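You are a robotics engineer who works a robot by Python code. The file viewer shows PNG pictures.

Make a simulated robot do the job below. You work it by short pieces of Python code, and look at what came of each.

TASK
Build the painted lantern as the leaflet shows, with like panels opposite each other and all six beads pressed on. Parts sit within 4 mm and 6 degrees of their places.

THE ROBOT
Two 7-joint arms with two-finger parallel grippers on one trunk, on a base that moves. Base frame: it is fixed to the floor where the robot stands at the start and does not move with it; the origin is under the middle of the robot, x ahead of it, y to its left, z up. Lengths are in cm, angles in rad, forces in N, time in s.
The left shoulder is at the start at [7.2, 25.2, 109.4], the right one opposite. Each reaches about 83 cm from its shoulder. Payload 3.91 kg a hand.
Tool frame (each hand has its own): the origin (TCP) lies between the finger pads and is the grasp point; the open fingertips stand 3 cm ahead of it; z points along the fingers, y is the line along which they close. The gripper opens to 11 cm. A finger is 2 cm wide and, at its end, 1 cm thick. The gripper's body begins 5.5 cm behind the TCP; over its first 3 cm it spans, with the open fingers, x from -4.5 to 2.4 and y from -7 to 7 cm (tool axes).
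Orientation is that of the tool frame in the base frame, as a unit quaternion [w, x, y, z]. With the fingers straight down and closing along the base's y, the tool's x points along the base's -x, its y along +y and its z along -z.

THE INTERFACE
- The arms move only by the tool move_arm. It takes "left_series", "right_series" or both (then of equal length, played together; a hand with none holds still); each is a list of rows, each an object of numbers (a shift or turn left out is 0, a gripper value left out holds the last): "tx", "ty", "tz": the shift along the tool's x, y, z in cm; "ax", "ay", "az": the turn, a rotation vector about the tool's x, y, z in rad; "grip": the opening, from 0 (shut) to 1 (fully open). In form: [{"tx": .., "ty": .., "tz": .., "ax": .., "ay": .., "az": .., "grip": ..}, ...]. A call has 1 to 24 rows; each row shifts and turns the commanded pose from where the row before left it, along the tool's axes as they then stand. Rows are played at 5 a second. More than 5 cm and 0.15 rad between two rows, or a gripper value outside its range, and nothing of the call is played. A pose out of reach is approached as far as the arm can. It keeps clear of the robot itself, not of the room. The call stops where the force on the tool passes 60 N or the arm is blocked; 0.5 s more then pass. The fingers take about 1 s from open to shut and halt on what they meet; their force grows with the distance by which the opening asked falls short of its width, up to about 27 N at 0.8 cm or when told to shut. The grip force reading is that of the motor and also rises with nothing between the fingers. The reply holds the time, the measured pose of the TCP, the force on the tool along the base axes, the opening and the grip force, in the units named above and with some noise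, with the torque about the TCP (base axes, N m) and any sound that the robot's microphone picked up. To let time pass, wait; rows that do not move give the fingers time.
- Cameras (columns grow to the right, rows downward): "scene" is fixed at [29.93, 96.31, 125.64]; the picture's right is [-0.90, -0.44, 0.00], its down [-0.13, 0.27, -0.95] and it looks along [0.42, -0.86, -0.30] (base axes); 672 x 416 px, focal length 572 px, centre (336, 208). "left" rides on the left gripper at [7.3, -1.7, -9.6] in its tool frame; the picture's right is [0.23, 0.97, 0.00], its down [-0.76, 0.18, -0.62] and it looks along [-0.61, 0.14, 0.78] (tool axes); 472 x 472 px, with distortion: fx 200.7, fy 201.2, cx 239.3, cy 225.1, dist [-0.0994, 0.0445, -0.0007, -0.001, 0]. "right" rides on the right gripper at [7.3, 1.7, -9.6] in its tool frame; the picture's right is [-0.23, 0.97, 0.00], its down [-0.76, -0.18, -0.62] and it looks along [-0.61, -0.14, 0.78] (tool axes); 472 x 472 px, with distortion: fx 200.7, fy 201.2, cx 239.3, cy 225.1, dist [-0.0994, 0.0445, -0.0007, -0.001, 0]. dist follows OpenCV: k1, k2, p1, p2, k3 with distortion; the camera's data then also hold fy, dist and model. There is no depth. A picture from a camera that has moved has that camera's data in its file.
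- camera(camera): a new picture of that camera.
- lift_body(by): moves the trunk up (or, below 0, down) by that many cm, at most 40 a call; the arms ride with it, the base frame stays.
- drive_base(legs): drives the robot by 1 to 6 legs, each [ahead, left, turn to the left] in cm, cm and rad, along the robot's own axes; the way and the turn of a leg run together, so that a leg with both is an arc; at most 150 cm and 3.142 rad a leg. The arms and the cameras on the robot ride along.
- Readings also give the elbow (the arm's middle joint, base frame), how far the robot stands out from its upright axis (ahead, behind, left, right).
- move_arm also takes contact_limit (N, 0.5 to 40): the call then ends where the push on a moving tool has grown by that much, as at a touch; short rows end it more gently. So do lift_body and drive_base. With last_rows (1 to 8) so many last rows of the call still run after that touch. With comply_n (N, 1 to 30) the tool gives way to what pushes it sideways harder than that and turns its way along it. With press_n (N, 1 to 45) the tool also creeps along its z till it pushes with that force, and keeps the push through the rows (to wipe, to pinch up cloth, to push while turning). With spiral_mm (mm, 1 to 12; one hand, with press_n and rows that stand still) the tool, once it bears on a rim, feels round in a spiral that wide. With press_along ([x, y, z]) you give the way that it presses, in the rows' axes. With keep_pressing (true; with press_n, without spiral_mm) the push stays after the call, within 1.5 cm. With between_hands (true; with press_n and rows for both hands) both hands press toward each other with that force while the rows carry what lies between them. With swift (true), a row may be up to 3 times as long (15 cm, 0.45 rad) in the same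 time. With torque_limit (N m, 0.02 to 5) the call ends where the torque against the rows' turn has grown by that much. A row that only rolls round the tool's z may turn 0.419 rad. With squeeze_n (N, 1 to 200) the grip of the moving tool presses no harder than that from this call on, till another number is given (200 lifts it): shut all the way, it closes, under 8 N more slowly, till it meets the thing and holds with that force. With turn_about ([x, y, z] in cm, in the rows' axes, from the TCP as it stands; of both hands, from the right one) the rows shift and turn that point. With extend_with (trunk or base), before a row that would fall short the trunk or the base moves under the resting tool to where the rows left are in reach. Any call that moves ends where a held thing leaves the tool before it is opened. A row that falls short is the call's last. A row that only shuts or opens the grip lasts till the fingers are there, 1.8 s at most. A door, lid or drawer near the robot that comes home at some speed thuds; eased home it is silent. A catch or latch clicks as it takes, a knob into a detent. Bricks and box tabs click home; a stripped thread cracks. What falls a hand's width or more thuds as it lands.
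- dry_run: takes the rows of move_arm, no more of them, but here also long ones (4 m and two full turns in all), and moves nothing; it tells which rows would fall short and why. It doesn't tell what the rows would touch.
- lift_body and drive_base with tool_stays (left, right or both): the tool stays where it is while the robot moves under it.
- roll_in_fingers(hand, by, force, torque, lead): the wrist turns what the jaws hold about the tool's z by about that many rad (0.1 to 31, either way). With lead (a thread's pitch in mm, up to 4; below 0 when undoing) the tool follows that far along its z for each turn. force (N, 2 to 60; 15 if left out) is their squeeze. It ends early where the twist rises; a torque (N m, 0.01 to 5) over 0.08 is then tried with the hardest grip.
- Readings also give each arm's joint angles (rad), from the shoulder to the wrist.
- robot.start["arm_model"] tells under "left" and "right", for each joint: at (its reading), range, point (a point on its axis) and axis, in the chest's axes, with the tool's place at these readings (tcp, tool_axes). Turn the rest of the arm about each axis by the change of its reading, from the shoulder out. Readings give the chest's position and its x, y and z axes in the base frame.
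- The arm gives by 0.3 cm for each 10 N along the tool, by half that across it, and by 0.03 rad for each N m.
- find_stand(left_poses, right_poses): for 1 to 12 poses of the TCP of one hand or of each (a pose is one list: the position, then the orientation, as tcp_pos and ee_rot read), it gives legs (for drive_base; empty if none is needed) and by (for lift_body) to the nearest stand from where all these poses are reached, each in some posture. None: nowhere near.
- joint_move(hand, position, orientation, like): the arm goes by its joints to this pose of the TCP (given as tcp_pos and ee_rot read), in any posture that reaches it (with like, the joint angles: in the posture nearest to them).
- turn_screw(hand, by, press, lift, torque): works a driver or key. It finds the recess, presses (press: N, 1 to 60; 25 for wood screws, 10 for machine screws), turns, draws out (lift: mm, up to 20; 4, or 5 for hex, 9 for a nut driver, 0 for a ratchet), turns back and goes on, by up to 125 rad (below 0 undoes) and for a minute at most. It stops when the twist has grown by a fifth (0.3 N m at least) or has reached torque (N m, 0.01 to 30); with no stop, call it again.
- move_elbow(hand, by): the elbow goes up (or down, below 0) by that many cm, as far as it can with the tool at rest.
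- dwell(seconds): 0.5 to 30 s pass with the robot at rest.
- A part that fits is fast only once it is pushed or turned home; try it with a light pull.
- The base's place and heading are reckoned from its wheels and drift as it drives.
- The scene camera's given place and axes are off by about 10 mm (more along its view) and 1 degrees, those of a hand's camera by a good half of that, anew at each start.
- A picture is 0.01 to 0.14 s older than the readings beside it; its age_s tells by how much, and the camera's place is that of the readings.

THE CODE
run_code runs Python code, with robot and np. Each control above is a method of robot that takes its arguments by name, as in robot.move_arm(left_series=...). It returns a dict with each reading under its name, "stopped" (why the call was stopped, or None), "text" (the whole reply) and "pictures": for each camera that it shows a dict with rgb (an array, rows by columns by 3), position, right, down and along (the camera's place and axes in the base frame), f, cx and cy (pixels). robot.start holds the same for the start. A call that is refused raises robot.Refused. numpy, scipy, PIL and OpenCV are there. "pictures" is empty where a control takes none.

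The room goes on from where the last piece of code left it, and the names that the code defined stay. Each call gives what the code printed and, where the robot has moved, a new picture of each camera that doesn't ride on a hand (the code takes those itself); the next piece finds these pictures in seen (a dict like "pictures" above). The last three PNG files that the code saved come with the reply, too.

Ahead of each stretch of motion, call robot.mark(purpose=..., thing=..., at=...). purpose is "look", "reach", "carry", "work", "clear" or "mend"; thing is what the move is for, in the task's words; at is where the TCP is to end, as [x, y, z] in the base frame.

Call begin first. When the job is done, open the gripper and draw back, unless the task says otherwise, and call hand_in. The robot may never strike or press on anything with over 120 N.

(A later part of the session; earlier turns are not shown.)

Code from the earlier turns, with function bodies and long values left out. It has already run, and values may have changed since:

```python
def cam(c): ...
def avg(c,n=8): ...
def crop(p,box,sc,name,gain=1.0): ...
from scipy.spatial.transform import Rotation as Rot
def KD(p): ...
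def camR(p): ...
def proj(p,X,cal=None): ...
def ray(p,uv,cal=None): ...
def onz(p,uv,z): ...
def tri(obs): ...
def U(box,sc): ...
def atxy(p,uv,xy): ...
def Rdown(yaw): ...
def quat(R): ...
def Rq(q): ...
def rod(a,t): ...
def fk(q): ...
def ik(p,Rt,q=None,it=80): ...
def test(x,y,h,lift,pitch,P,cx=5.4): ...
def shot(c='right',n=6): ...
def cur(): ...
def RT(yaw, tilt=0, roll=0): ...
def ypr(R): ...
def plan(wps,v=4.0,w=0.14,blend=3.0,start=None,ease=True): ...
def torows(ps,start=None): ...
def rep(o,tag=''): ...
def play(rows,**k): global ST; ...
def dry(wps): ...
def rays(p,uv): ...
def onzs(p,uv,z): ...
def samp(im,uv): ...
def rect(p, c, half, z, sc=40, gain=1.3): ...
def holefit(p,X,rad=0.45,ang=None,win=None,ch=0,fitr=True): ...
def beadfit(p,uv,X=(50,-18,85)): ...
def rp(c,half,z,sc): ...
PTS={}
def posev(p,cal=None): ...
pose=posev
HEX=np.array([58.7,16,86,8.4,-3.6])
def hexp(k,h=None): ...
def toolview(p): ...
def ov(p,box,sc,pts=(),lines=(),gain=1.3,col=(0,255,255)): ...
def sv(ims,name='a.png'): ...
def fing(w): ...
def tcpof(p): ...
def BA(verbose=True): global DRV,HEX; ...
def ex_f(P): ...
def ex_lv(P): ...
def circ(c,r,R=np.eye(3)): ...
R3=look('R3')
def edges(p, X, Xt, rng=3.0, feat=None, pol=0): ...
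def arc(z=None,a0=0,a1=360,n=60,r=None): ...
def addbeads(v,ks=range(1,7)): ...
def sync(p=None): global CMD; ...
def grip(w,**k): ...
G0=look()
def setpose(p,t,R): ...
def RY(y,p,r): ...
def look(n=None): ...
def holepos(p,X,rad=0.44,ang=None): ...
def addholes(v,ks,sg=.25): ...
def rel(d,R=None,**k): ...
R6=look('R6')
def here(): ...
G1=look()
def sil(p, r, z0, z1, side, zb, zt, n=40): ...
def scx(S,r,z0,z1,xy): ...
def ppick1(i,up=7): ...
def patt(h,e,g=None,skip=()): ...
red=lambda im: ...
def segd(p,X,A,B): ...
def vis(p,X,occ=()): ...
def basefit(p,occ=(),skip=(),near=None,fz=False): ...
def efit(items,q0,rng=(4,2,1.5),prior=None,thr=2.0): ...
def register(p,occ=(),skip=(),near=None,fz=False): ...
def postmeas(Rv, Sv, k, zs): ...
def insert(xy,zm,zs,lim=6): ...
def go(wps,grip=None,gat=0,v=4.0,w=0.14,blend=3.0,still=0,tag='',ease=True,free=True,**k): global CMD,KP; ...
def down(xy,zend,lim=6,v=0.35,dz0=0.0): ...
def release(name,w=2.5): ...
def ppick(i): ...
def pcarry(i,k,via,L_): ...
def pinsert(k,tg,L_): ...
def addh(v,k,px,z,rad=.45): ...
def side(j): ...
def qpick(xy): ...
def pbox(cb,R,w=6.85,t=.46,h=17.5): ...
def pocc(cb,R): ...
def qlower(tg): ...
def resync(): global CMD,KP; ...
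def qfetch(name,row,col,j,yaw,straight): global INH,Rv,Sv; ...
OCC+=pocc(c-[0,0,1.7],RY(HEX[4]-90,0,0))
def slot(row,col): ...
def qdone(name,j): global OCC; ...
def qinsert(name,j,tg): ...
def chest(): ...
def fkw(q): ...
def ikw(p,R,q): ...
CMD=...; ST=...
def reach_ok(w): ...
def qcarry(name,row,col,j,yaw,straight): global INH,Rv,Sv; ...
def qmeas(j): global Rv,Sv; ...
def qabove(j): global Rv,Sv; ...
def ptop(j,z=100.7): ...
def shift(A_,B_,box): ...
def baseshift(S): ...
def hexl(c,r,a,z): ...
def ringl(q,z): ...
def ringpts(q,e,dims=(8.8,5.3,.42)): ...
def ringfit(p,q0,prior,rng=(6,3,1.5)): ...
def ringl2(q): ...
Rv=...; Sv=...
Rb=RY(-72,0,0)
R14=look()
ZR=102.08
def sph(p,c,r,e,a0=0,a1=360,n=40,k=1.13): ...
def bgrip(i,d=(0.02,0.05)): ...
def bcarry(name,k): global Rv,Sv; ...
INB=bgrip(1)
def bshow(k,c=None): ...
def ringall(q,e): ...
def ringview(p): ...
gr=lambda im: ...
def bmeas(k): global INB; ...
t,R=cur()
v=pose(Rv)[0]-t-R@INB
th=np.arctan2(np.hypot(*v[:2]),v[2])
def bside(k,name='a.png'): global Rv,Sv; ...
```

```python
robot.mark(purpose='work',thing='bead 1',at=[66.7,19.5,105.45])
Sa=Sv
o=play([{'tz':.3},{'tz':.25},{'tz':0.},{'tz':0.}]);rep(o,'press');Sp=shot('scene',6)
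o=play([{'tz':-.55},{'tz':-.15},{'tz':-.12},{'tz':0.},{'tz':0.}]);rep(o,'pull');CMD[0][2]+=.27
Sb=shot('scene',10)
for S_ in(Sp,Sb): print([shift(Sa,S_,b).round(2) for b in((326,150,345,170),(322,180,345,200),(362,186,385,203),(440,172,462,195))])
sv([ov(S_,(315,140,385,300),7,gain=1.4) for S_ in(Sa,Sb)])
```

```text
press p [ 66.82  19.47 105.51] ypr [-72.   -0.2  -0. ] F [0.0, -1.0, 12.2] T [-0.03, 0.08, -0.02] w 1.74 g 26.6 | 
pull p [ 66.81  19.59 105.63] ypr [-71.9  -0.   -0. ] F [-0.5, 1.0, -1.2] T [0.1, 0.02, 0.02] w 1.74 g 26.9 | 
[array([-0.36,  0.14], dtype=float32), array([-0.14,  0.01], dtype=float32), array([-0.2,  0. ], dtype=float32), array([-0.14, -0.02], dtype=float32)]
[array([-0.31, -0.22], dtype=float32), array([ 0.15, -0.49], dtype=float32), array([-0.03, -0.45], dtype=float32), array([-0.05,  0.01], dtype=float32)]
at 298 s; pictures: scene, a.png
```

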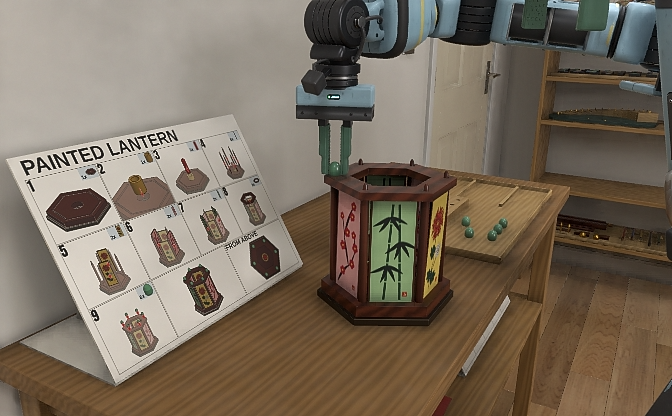

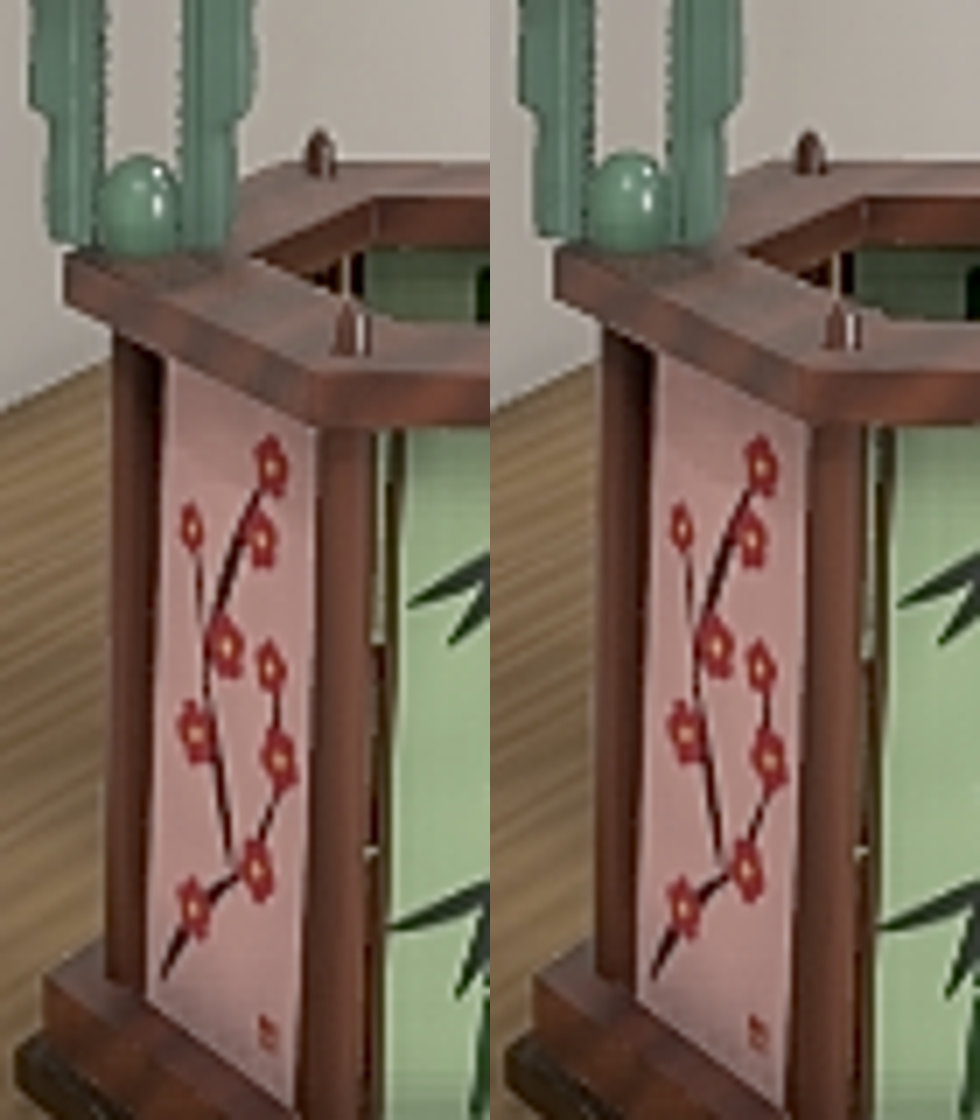

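```python
robot.mark(purpose='clear',thing='bead 1',at=[66.7,19.5,110])
o=play([{'tz':.25},{'grip':3.2/11}]);CMD[0][2]-=.25;rep(o)
def bfetch(i,k):
    global INB
    b=PTS['b%d'%i];name='bead %d'%i;robot.mark(purpose='reach',thing=name,at=[b[0],b[1],85.85]);p=CMD[0]
    w=[([p[0],p[1],110],Rb),([.4*p[0]+.6*b[0],-2,108.5],Rb),([b[0],b[1],95],Rb),([b[0],b[1]+.08,88.6],Rb)]
    assert reach_ok(w+[([b[0],b[1],85.8],Rb)])
    go(w,blend=2.5);p=look()
    q=efit([(p,lambda q,e:sph(p,np.r_[q[:2],83.5+cur()[0][2]-CMD[0][2]],.89,e,k=1.33),gr,0)],b[:2],(6,3,1.5));d=q[0]-b[:2];print('bead seen',d,q[1]);assert np.abs(d).max()<.45
    INB=bgrip(i,.5*d);bcarry(name,k);a,b_=bmeas(k);print(a,b_);return .5*(a+b_)
tg=bfetch(2,'he')
```

```text
p [ 66.68  19.29 105.48] ypr [-72.  -0.  -0.] F [0.9, 0.1, 0.8] T [0.04, 0.04, -0.03] w 3.23 g 0.0 | 
 e[ 0.18 -0.02  0.17] p [ 48.44 -16.72  88.77] ypr [-71.9  -0.   -0. ] F [0.3, -0.5, 0.0] T [-0.01, 0.02, 0.02] w 3.23 g 0.2 | 
bead seen [-0.049  0.145] 0.19
 e[-0.21 -0.07 -0.06] p [ 48.03 -16.78  85.79] ypr [-72.  -0.  -0.] F [-0.7, 0.0, -0.1] T [0.0, -0.01, -0.01] w 3.23 g 0.1 | 
grip p [ 48.03 -16.78  85.78] ypr [-72.  -0.  -0.] F [0.9, 0.3, 1.3] T [0.03, -0.01, 0.04] w 1.72 g 27.1 | 
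 e[-0.08  0.09  0.02] p [ 59.4   24.62 107.75] ypr [-72.   -0.1  -0.1] F [0.7, 0.6, 0.6] T [0.02, 0.0, -0.01] w 1.72 g 27.4 | 
ring [-0.031  0.362 -0.045 -0.113] 0.11 85 scene (array([-0.007,  0.119]), 0.42, 33) hand (array([0.023, 1.575]), 0.19, 32) INB [0.023 0.    2.474] off [-0.089 -0.173] scene lateral -0.01 hand lateral -0.14
[59.489 24.793] [59.503 24.432]
at 308 s; pictures: scene, a.png
```

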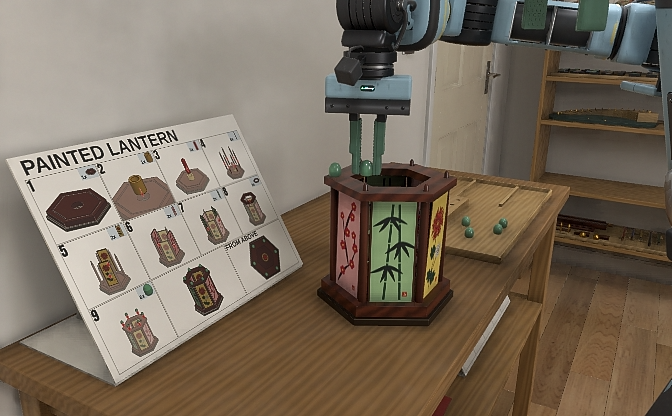

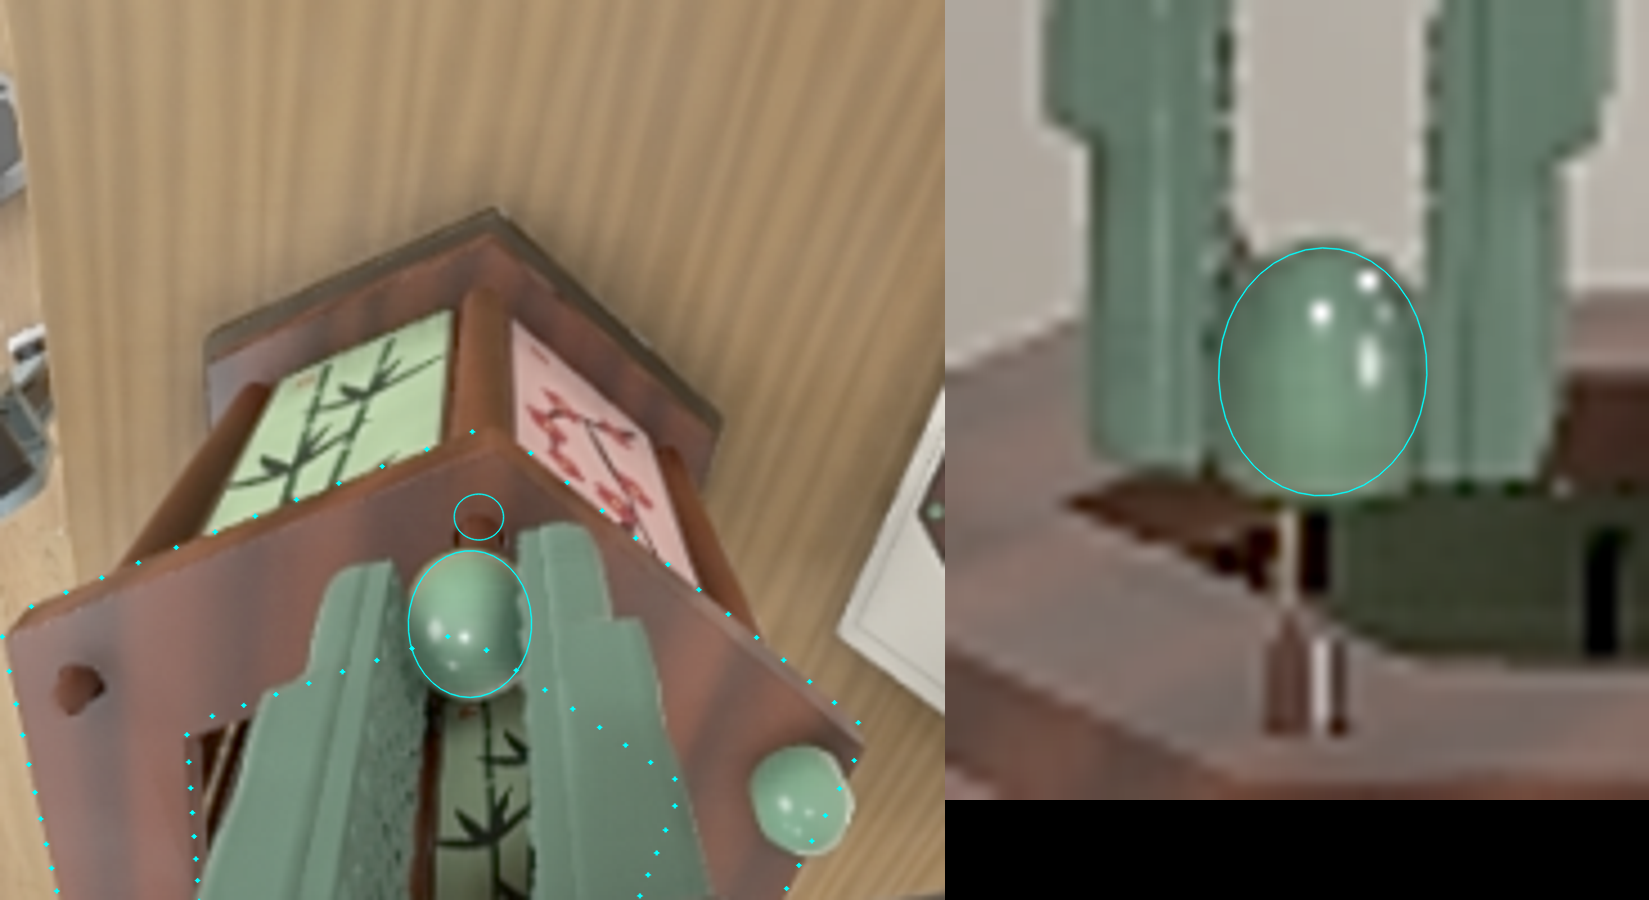

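```python
def ringall(q,e):
    out=[];C=pose(Rv)[0]-HEX[:3]
    for j in range(6):
        a=np.radians(60*j);n=np.array([np.cos(a),np.sin(a),0]);t=np.array([-n[1],n[0],0]);aw=a+np.radians(HEX[4])
        dz=-1.2 if C[0]*np.cos(aw)+C[1]*np.sin(aw)>8.8 else 0
        out+=[n*8.8+[0,0,dz]+(np.linspace(-4.7,4.7,24)+e)[:,None]*t,n*5.3+(np.linspace(-2.8,2.8,16)+e)[:,None]*t]
    return q[:3]+np.concatenate(out)@Rot.from_euler('z',q[3],degrees=True).as_matrix().T
a,b_=bmeas('he');print(a,b_)
def bpress(i,k,tg):
    zs=ZR+1.05+INB[2];robot.mark(purpose='work',thing='bead %d'%i,at=[*map(float,tg),float(zs)])
    z=down(tg,zs-0.75,8,v=0.3);snap='snap' in ST['text']
    if z<zs+.45 and not snap:
        o=play([{'tz':.3},{'tz':.3},{'tz':0.},{'tz':-.55}]);rep(o,'press');snap='snap' in o['text']
    bside(k,'b.png');print('above seat',cur()[0][2]-zs,'snap',snap);return snap and cur()[0][2]<zs+.3
tg=.5*(a+b_) if np.abs(a-b_).max()<.25 else b_
if bpress(2,'he',tg):
    release('bead 2',3.2);tg=bfetch(3,'ha')
```

```text
ring [-0.017 -0.014  0.02  -0.031] 0.1 77 scene (array([ 0.074, -0.066]), 0.32, 33) hand (array([0.073, 1.542]), 0.2, 32) INB [0.073 0.    2.388] off [-0.106  0.25 ] scene lateral 0.07 hand lateral -0.02
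[59.506 24.37 ] [59.519 24.385]
 p [ 59.59  24.24 105.48] ypr [-71.9  -0.5  -0.2] F [-1.1, 0.3, -0.9] T [0.13, 0.07, -0.02] w 1.72 g 26.6 | heard: snap / stopped in row 11 (right hand): the force on the tool changed by as much as was asked; the commanded pose now lies on the row's line, as far along as the tool got
above seat -0.03846184021486465 snap True
grip p [ 59.63  24.14 105.42] ypr [-71.9  -0.1  -0.1] F [-0.7, -1.1, 0.3] T [0.01, -0.01, -0.01] w 3.24 g 0.0 | 
 e[-0.03  0.01 -0.29] p [ 47.95 -21.07  88.31] ypr [-71.9  -0.1  -0.1] F [-0.4, -0.1, -0.1] T [0.02, 0.01, -0.02] w 3.24 g 0.1 | 
bead seen [-0.108  0.005] 0.17
 e[ 0.19 -0.02  0.13] p [ 48.11 -21.17  85.98] ypr [-71.9  -0.1  -0.1] F [0.5, -0.4, 0.5] T [0.02, -0.02, 0.0] w 3.24 g 0.0 | 
grip p [ 48.11 -21.18  85.97] ypr [-71.9  -0.1  -0.1] F [0.1, -0.6, -0.1] T [-0.02, -0.02, -0.01] w 1.75 g 26.3 | 
 e[0.18 0.05 0.13] p [ 66.2   11.27 108.05] ypr [-71.9  -0.   -0.3] F [1.1, 0.1, -0.2] T [0.05, 0.0, 0.0] w 1.71 g 27.0 | 
ring [ 0.038 -0.074  0.073  0.04 ] 0.31 124 scene (array([0.001, 0.098]), 0.32, 34) hand (array([0.132, 1.545]), 0.15, 32) INB [0.132 0.    2.525] off [0.122 0.192] scene lateral 0.29 hand lateral 0.18
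[66.078 11.078] [66.037 11.147]
at 321 s; pictures: scene, b.png, a.png
```

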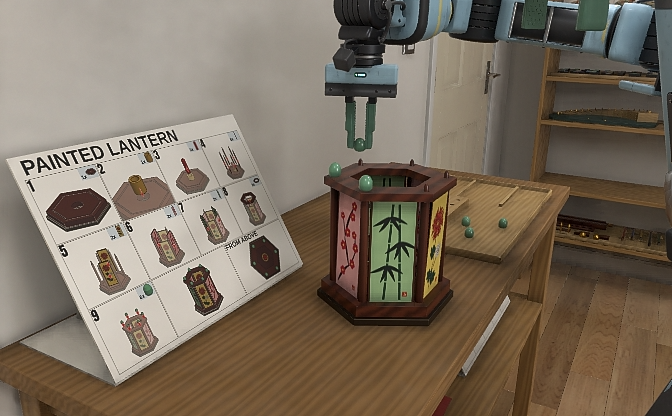

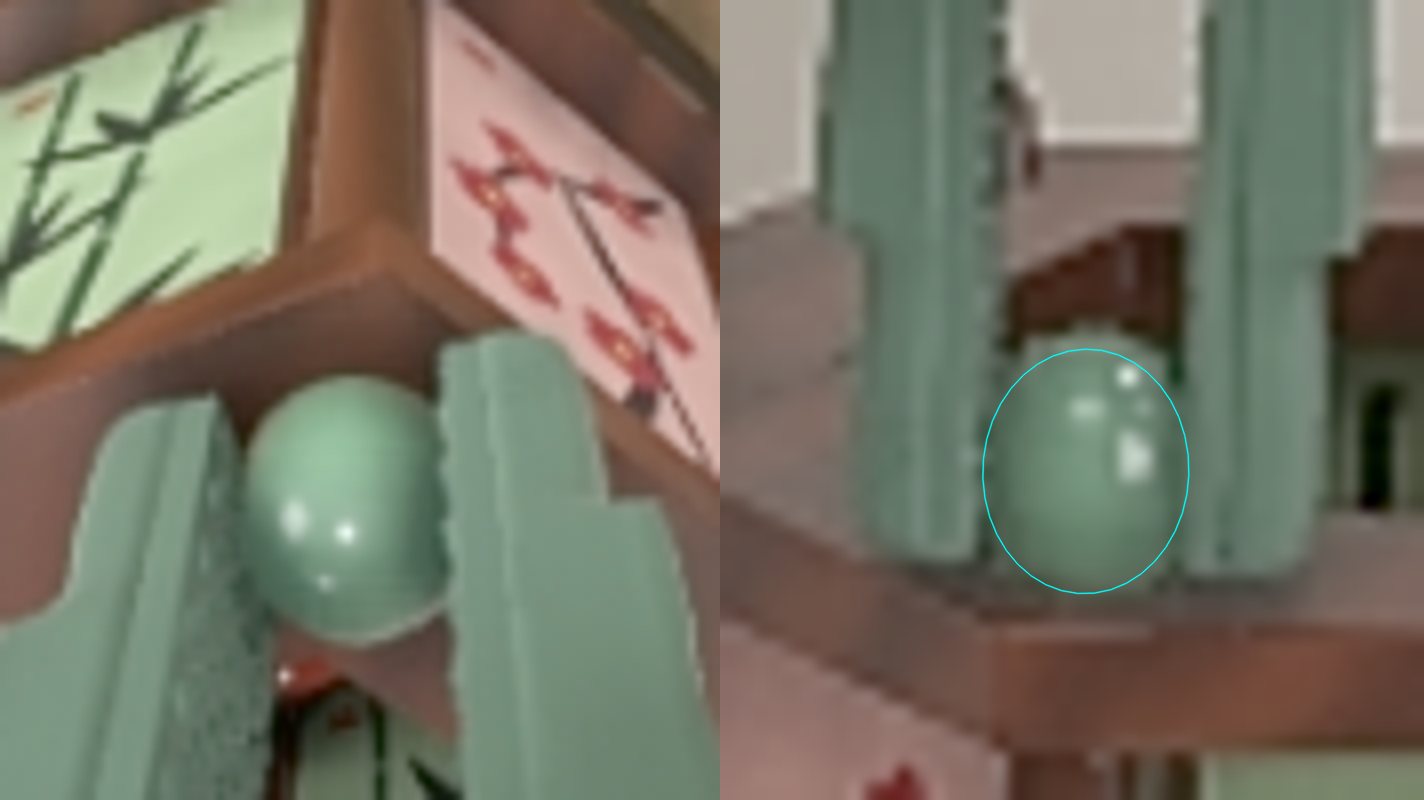

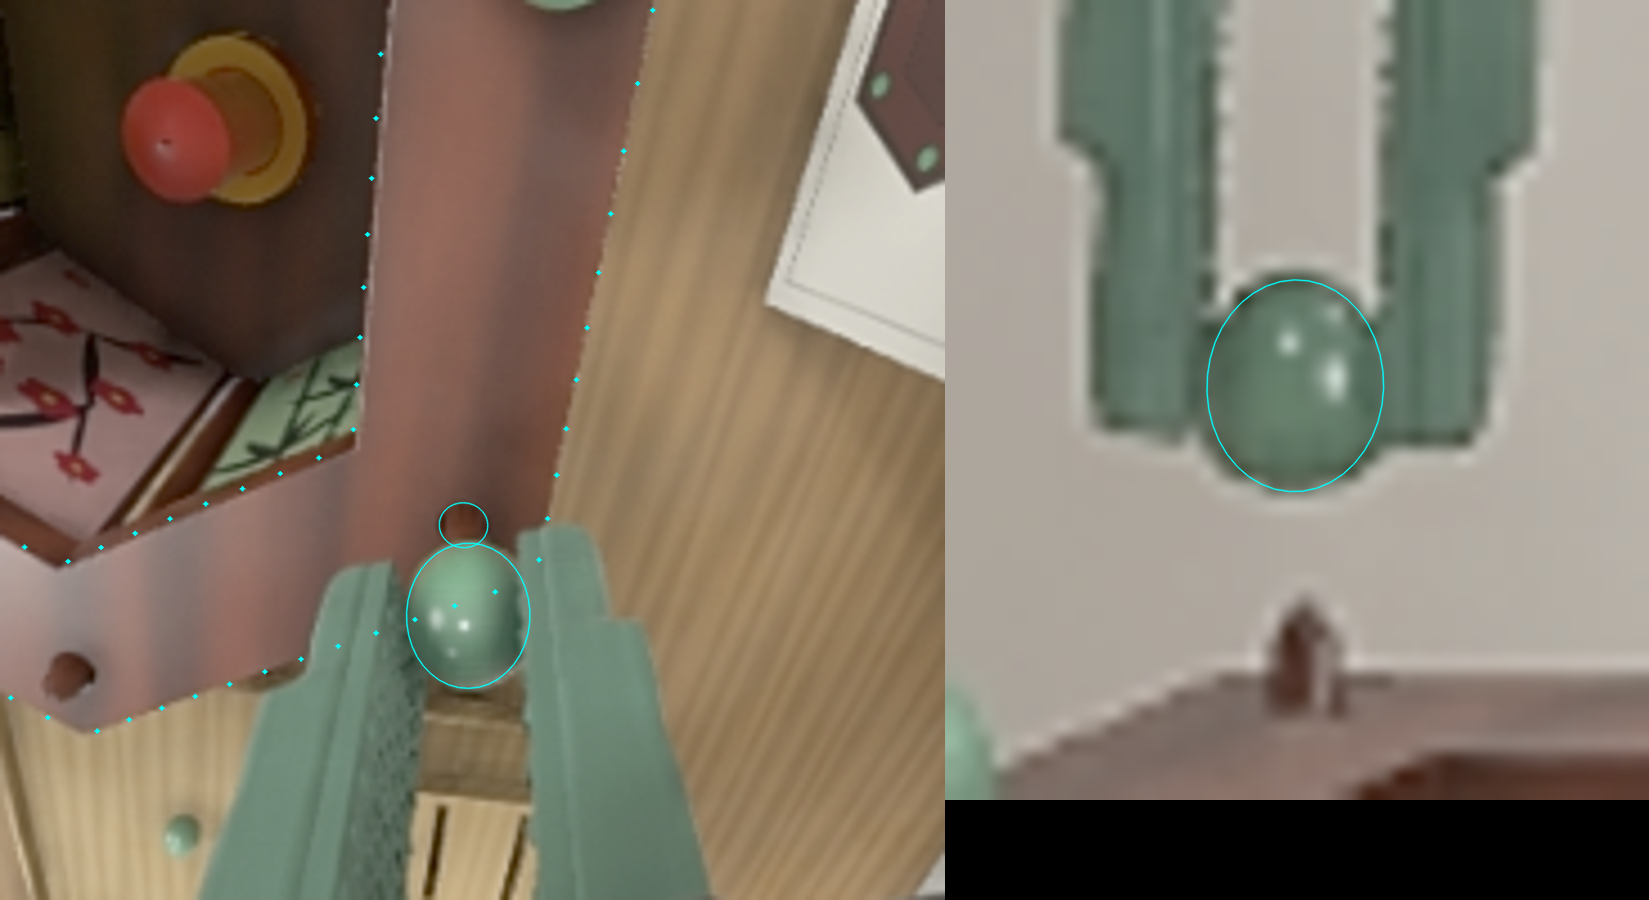

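```python
if bpress(3,'ha',tg):
    release('bead 3',3.2);tg=bfetch(4,'hd')
```

```text
p [ 66.27  11.15 105.84] ypr [-71.9  -0.2  -0.1] F [0.0, 0.9, -0.3] T [0.06, 0.05, -0.03] w 1.71 g 27.5 | heard: snap / stopped in row 11 (right hand): the force on the tool changed by as much as was asked; the commanded pose now lies on the row's line, as far along as the tool got
above seat 0.18490053108394022 snap True
grip p [ 66.25  10.88 105.58] ypr [-71.9  -0.2  -0.1] F [0.2, -0.4, -0.1] T [0.0, 0.0, 0.0] w 3.2 g 0.0 | 
 e[-0.04 -0.25 -0.11] p [ 47.63 -25.68  88.49] ypr [-71.9  -0.2  -0.1] F [0.3, 0.5, -0.2] T [0.0, -0.04, -0.01] w 3.2 g 0.1 | 
bead seen [ 0.059 -0.04 ] 0.13
 e[-0.   -0.17 -0.04] p [ 47.7  -25.7   85.81] ypr [-71.9  -0.2  -0. ] F [0.4, 0.7, -0.2] T [-0.03, 0.04, -0.04] w 3.2 g 0.1 | 
grip p [ 47.7  -25.7   85.81] ypr [-71.9  -0.2  -0. ] F [0.6, -0.3, -0.4] T [-0.01, 0.01, 0.0] w 1.72 g 27.3 | 
 e[-0.01 -0.17 -0.25] p [ 51.94  20.35 107.51] ypr [-72.  -0.  -0.] F [0.8, -0.2, 0.7] T [0.04, -0.01, 0.02] w 1.69 g 26.9 | 
ring [-0.002 -0.134 -0.042 -0.013] 0.36 99 scene (array([0.127, 0.064]), 0.36, 33) hand (array([0.139, 1.627]), 0.12, 32) INB [0.139 0.    2.447] off [ 0.009 -0.088] scene lateral 0.07 hand lateral -0.02
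[51.931 20.438] [51.932 20.57 ]
at 334 s; pictures: scene, b.png, a.png
```

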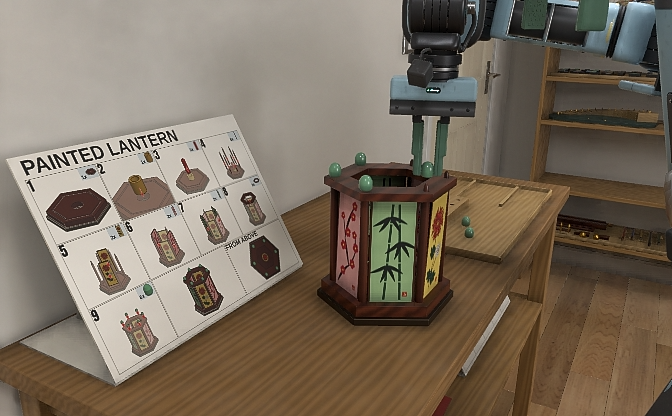

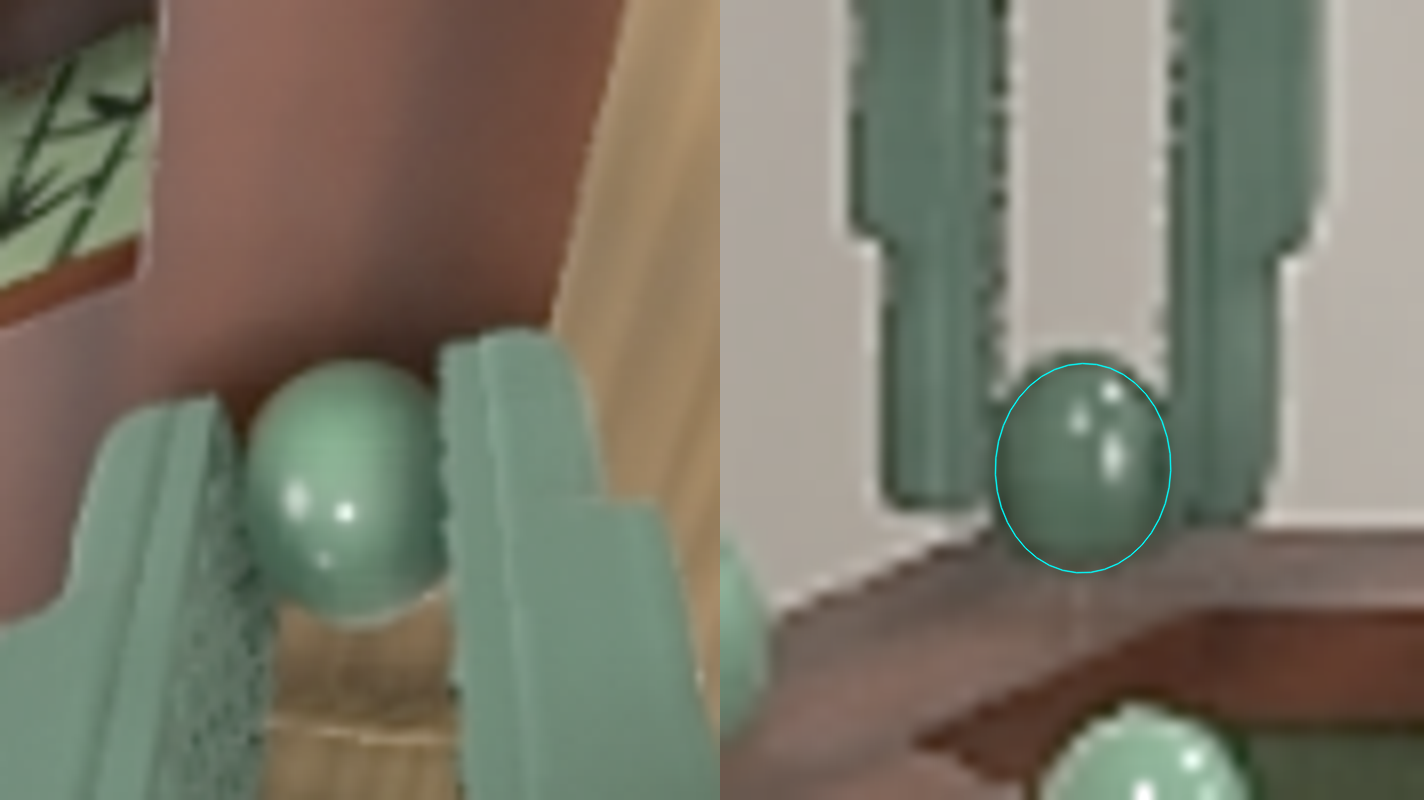

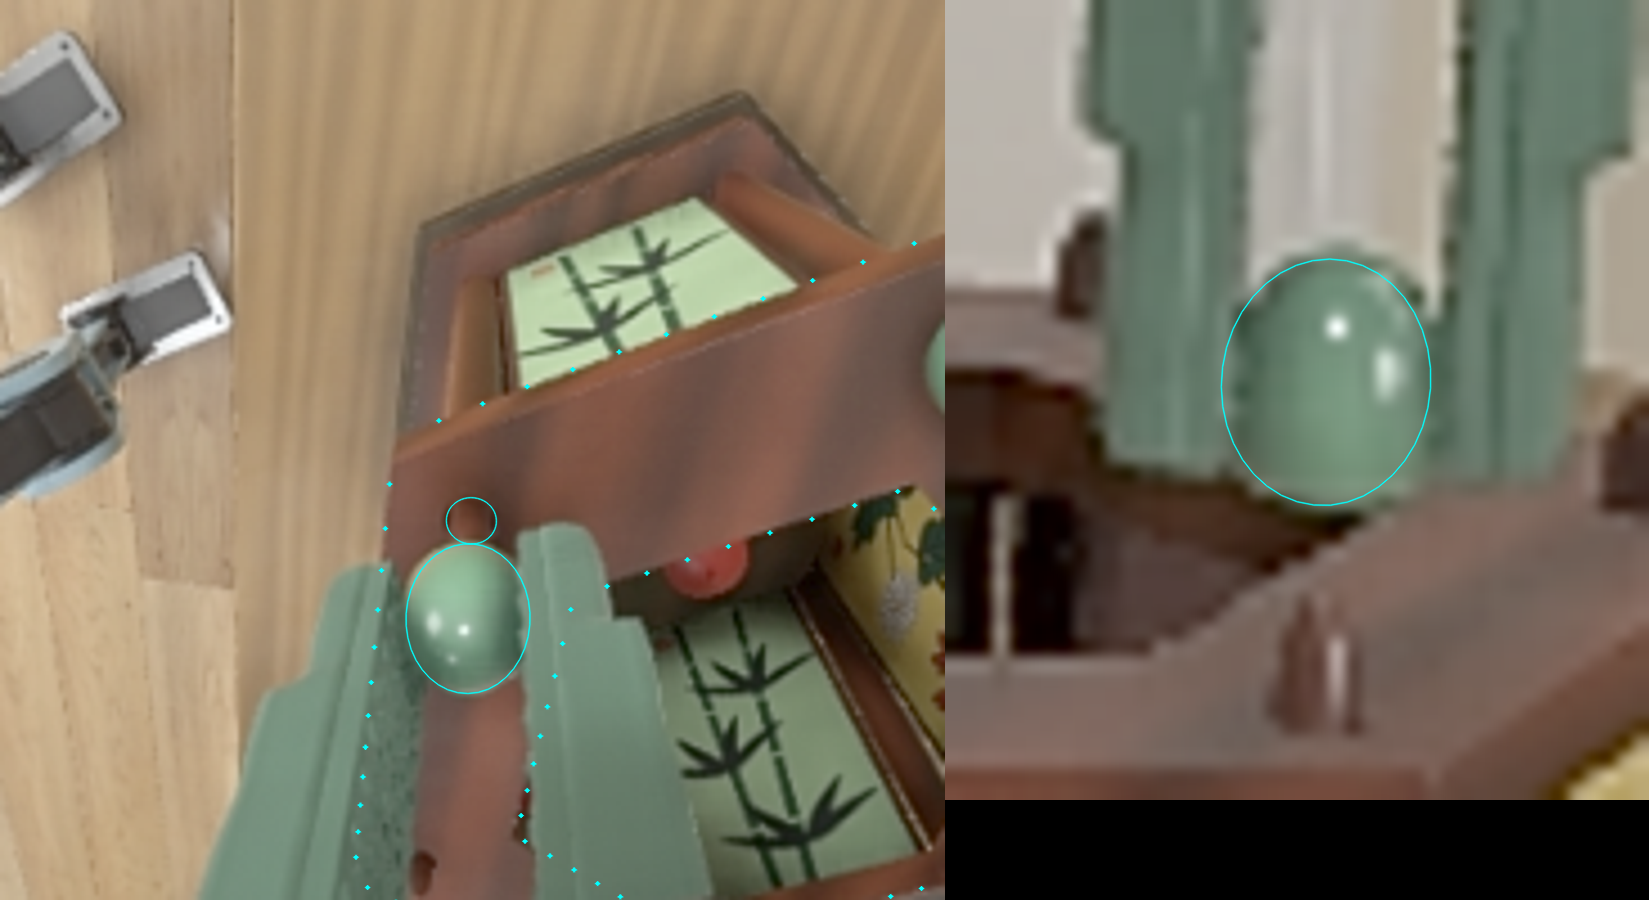

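```python
if bpress(4,'hd',tg):
    release('bead 4',3.2);tg=bfetch(5,'hb')
```

```text
p [ 51.93  20.76 105.44] ypr [-72.    0.1   0.1] F [-0.2, 0.4, 0.3] T [-0.06, 0.02, 0.01] w 1.69 g 26.6 | heard: snap / stopped in row 10 (right hand): the force on the tool changed by as much as was asked; the commanded pose now lies on the row's line, as far along as the tool got
above seat -0.13725418305895687 snap True
grip p [ 51.92  20.77 105.44] ypr [-71.9   0.2   0. ] F [0.0, -0.8, -0.2] T [0.03, -0.01, 0.01] w 3.23 g 0.1 | 
 e[-0.11  0.03 -0.06] p [ 52.72 -16.13  88.54] ypr [-71.9   0.2   0. ] F [0.4, 0.2, 0.7] T [-0.01, -0.02, 0.01] w 3.23 g 0.0 | 
bead seen [0.053 0.032] 0.19
 e[0.01 0.13 0.25] p [ 52.86 -16.09  86.1 ] ypr [-72.    0.1  -0.1] F [0.6, -0.1, -0.5] T [-0.01, 0.01, 0.05] w 3.23 g 0.2 | 
grip p [ 52.87 -16.1   86.09] ypr [-72.    0.1  -0.1] F [-0.8, -0.3, -0.9] T [-0.02, 0.01, 0.04] w 1.7 g 26.7 | 
 e[ 0.15  0.14 -0.08] p [ 58.51   7.77 107.96] ypr [-72.    0.1  -0.1] F [0.3, -0.3, -0.3] T [0.01, -0.01, -0.02] w 1.7 g 27.0 | 
ring [ 0.078 -0.051  0.095 -0.542] 0.31 93 scene (array([0.002, 0.069]), 0.35, 34) hand (array([0.   , 1.542]), 0.14, 32) INB [0.    0.    2.594] off [0.12  0.291] scene lateral 0.21 hand lateral 0.2
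[58.39   7.479] [58.392  7.524]
at 345 s; pictures: scene, b.png, a.png
```

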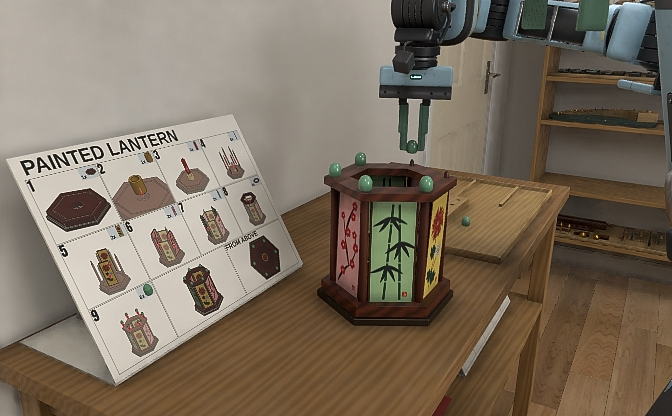

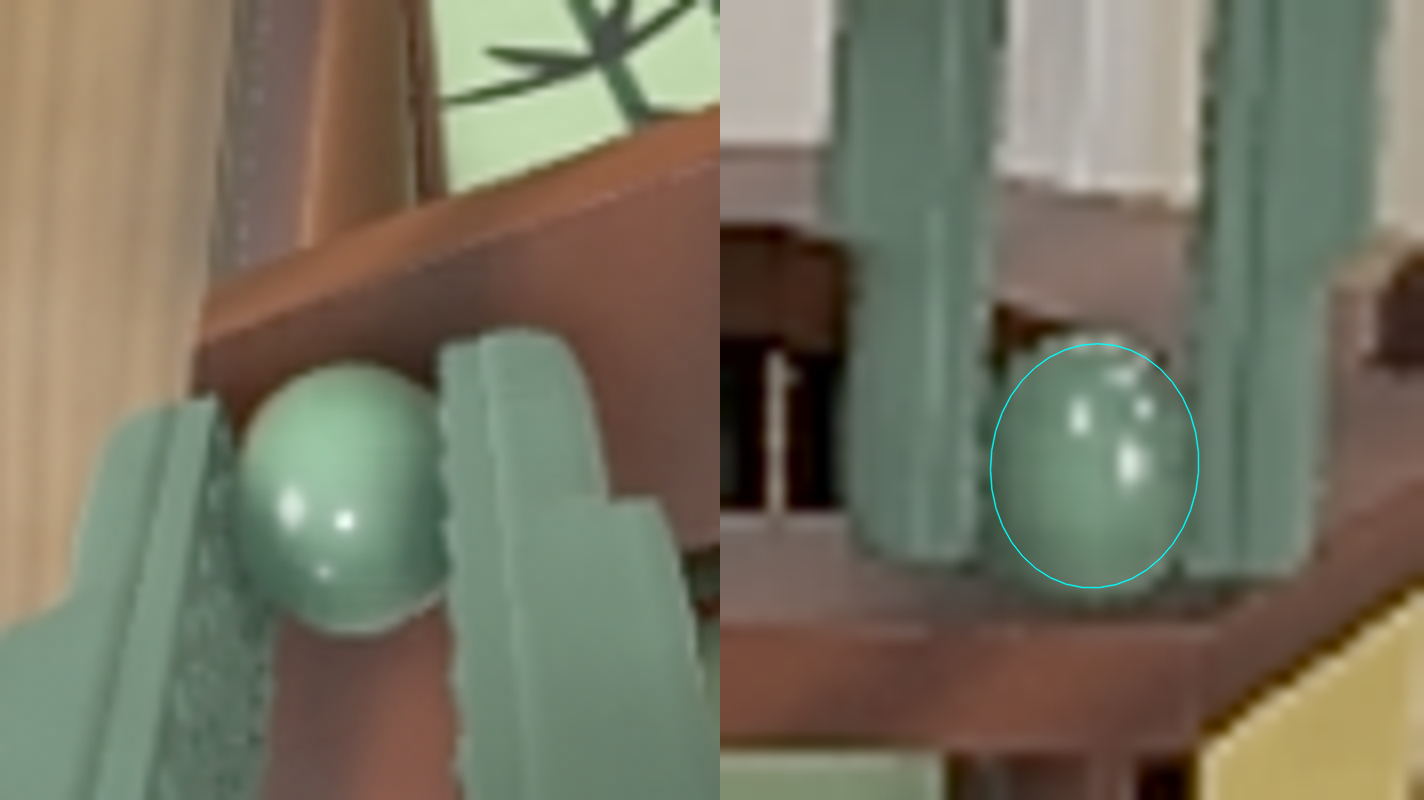

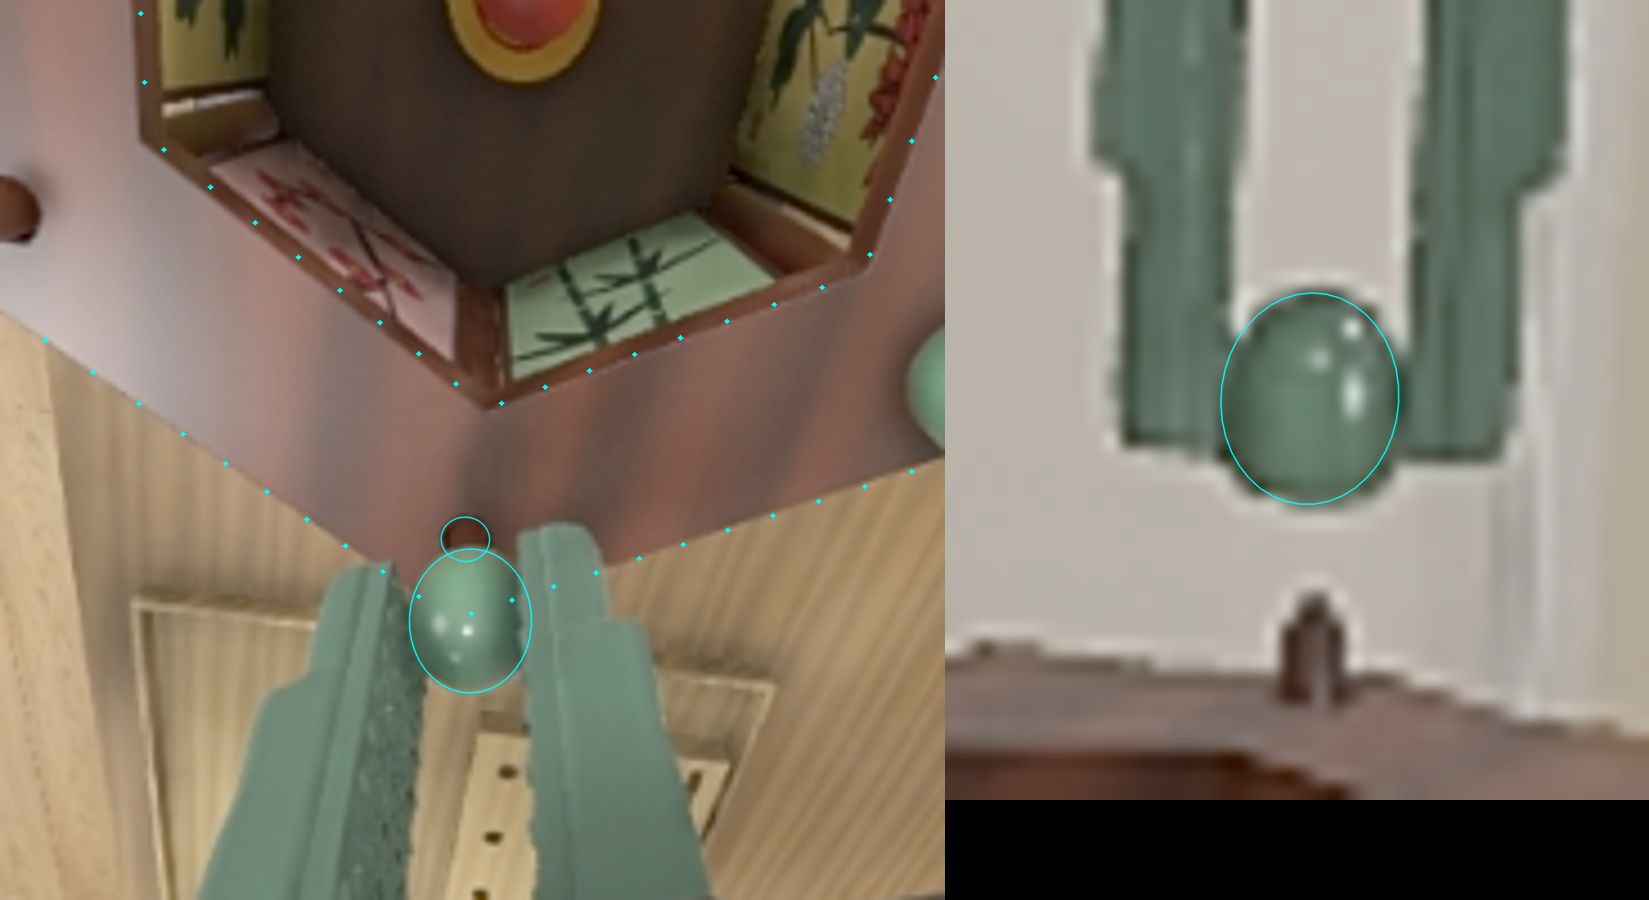

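```python
if bpress(5,'hb',tg):
    release('bead 5',3.2);tg=bfetch(6,'hc')
```

```text
p [ 58.41   7.49 105.74] ypr [-72.    0.1   0.1] F [-0.2, -0.3, 0.7] T [0.03, 0.0, -0.02] w 1.7 g 27.1 | heard: snap / stopped in row 11 (right hand): the force on the tool changed by as much as was asked; the commanded pose now lies on the row's line, as far along as the tool got
above seat 0.015971407760119405 snap True
grip p [ 58.4    7.48 105.73] ypr [-72.    0.1   0.1] F [-0.8, 0.4, -0.4] T [0.02, 0.02, -0.01] w 3.23 g 0.0 | 
 e[-0.18  0.02 -0.14] p [ 54.97 -22.82  88.46] ypr [-72.    0.1   0.1] F [0.4, -0.6, 0.1] T [0.0, 0.0, 0.0] w 3.23 g 0.1 | 
bead seen [-0.022 -0.161] 0.23
 e[0.17 0.07 0.01] p [ 55.31 -22.93  85.86] ypr [-72.    0.1   0.1] F [0.2, -0.6, 0.3] T [-0.01, -0.01, 0.01] w 3.23 g 0.0 | 
grip p [ 55.31 -22.93  85.85] ypr [-72.    0.1   0.1] F [0.2, -0.1, 0.3] T [-0.04, -0.01, 0.01] w 1.74 g 26.6 | 
 e[ 0.17  0.14 -0.11] p [ 51.53  12.32 107.69] ypr [-72.    0.1   0.1] F [0.3, 0.4, -0.1] T [0.05, -0.02, 0.03] w 1.74 g 26.7 | 
ring [ 0.02   0.025 -0.035 -0.089] 0.19 138 scene (array([ 0.013, -0.055]), 0.25, 33) hand (array([0.131, 1.581]), 0.17, 32) INB [0.131 0.    2.36 ] off [0.134 0.171] scene lateral 0.19 hand lateral 0.18
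[51.396 12.149] [51.381 12.112]
at 357 s; pictures: scene, b.png, a.png
```

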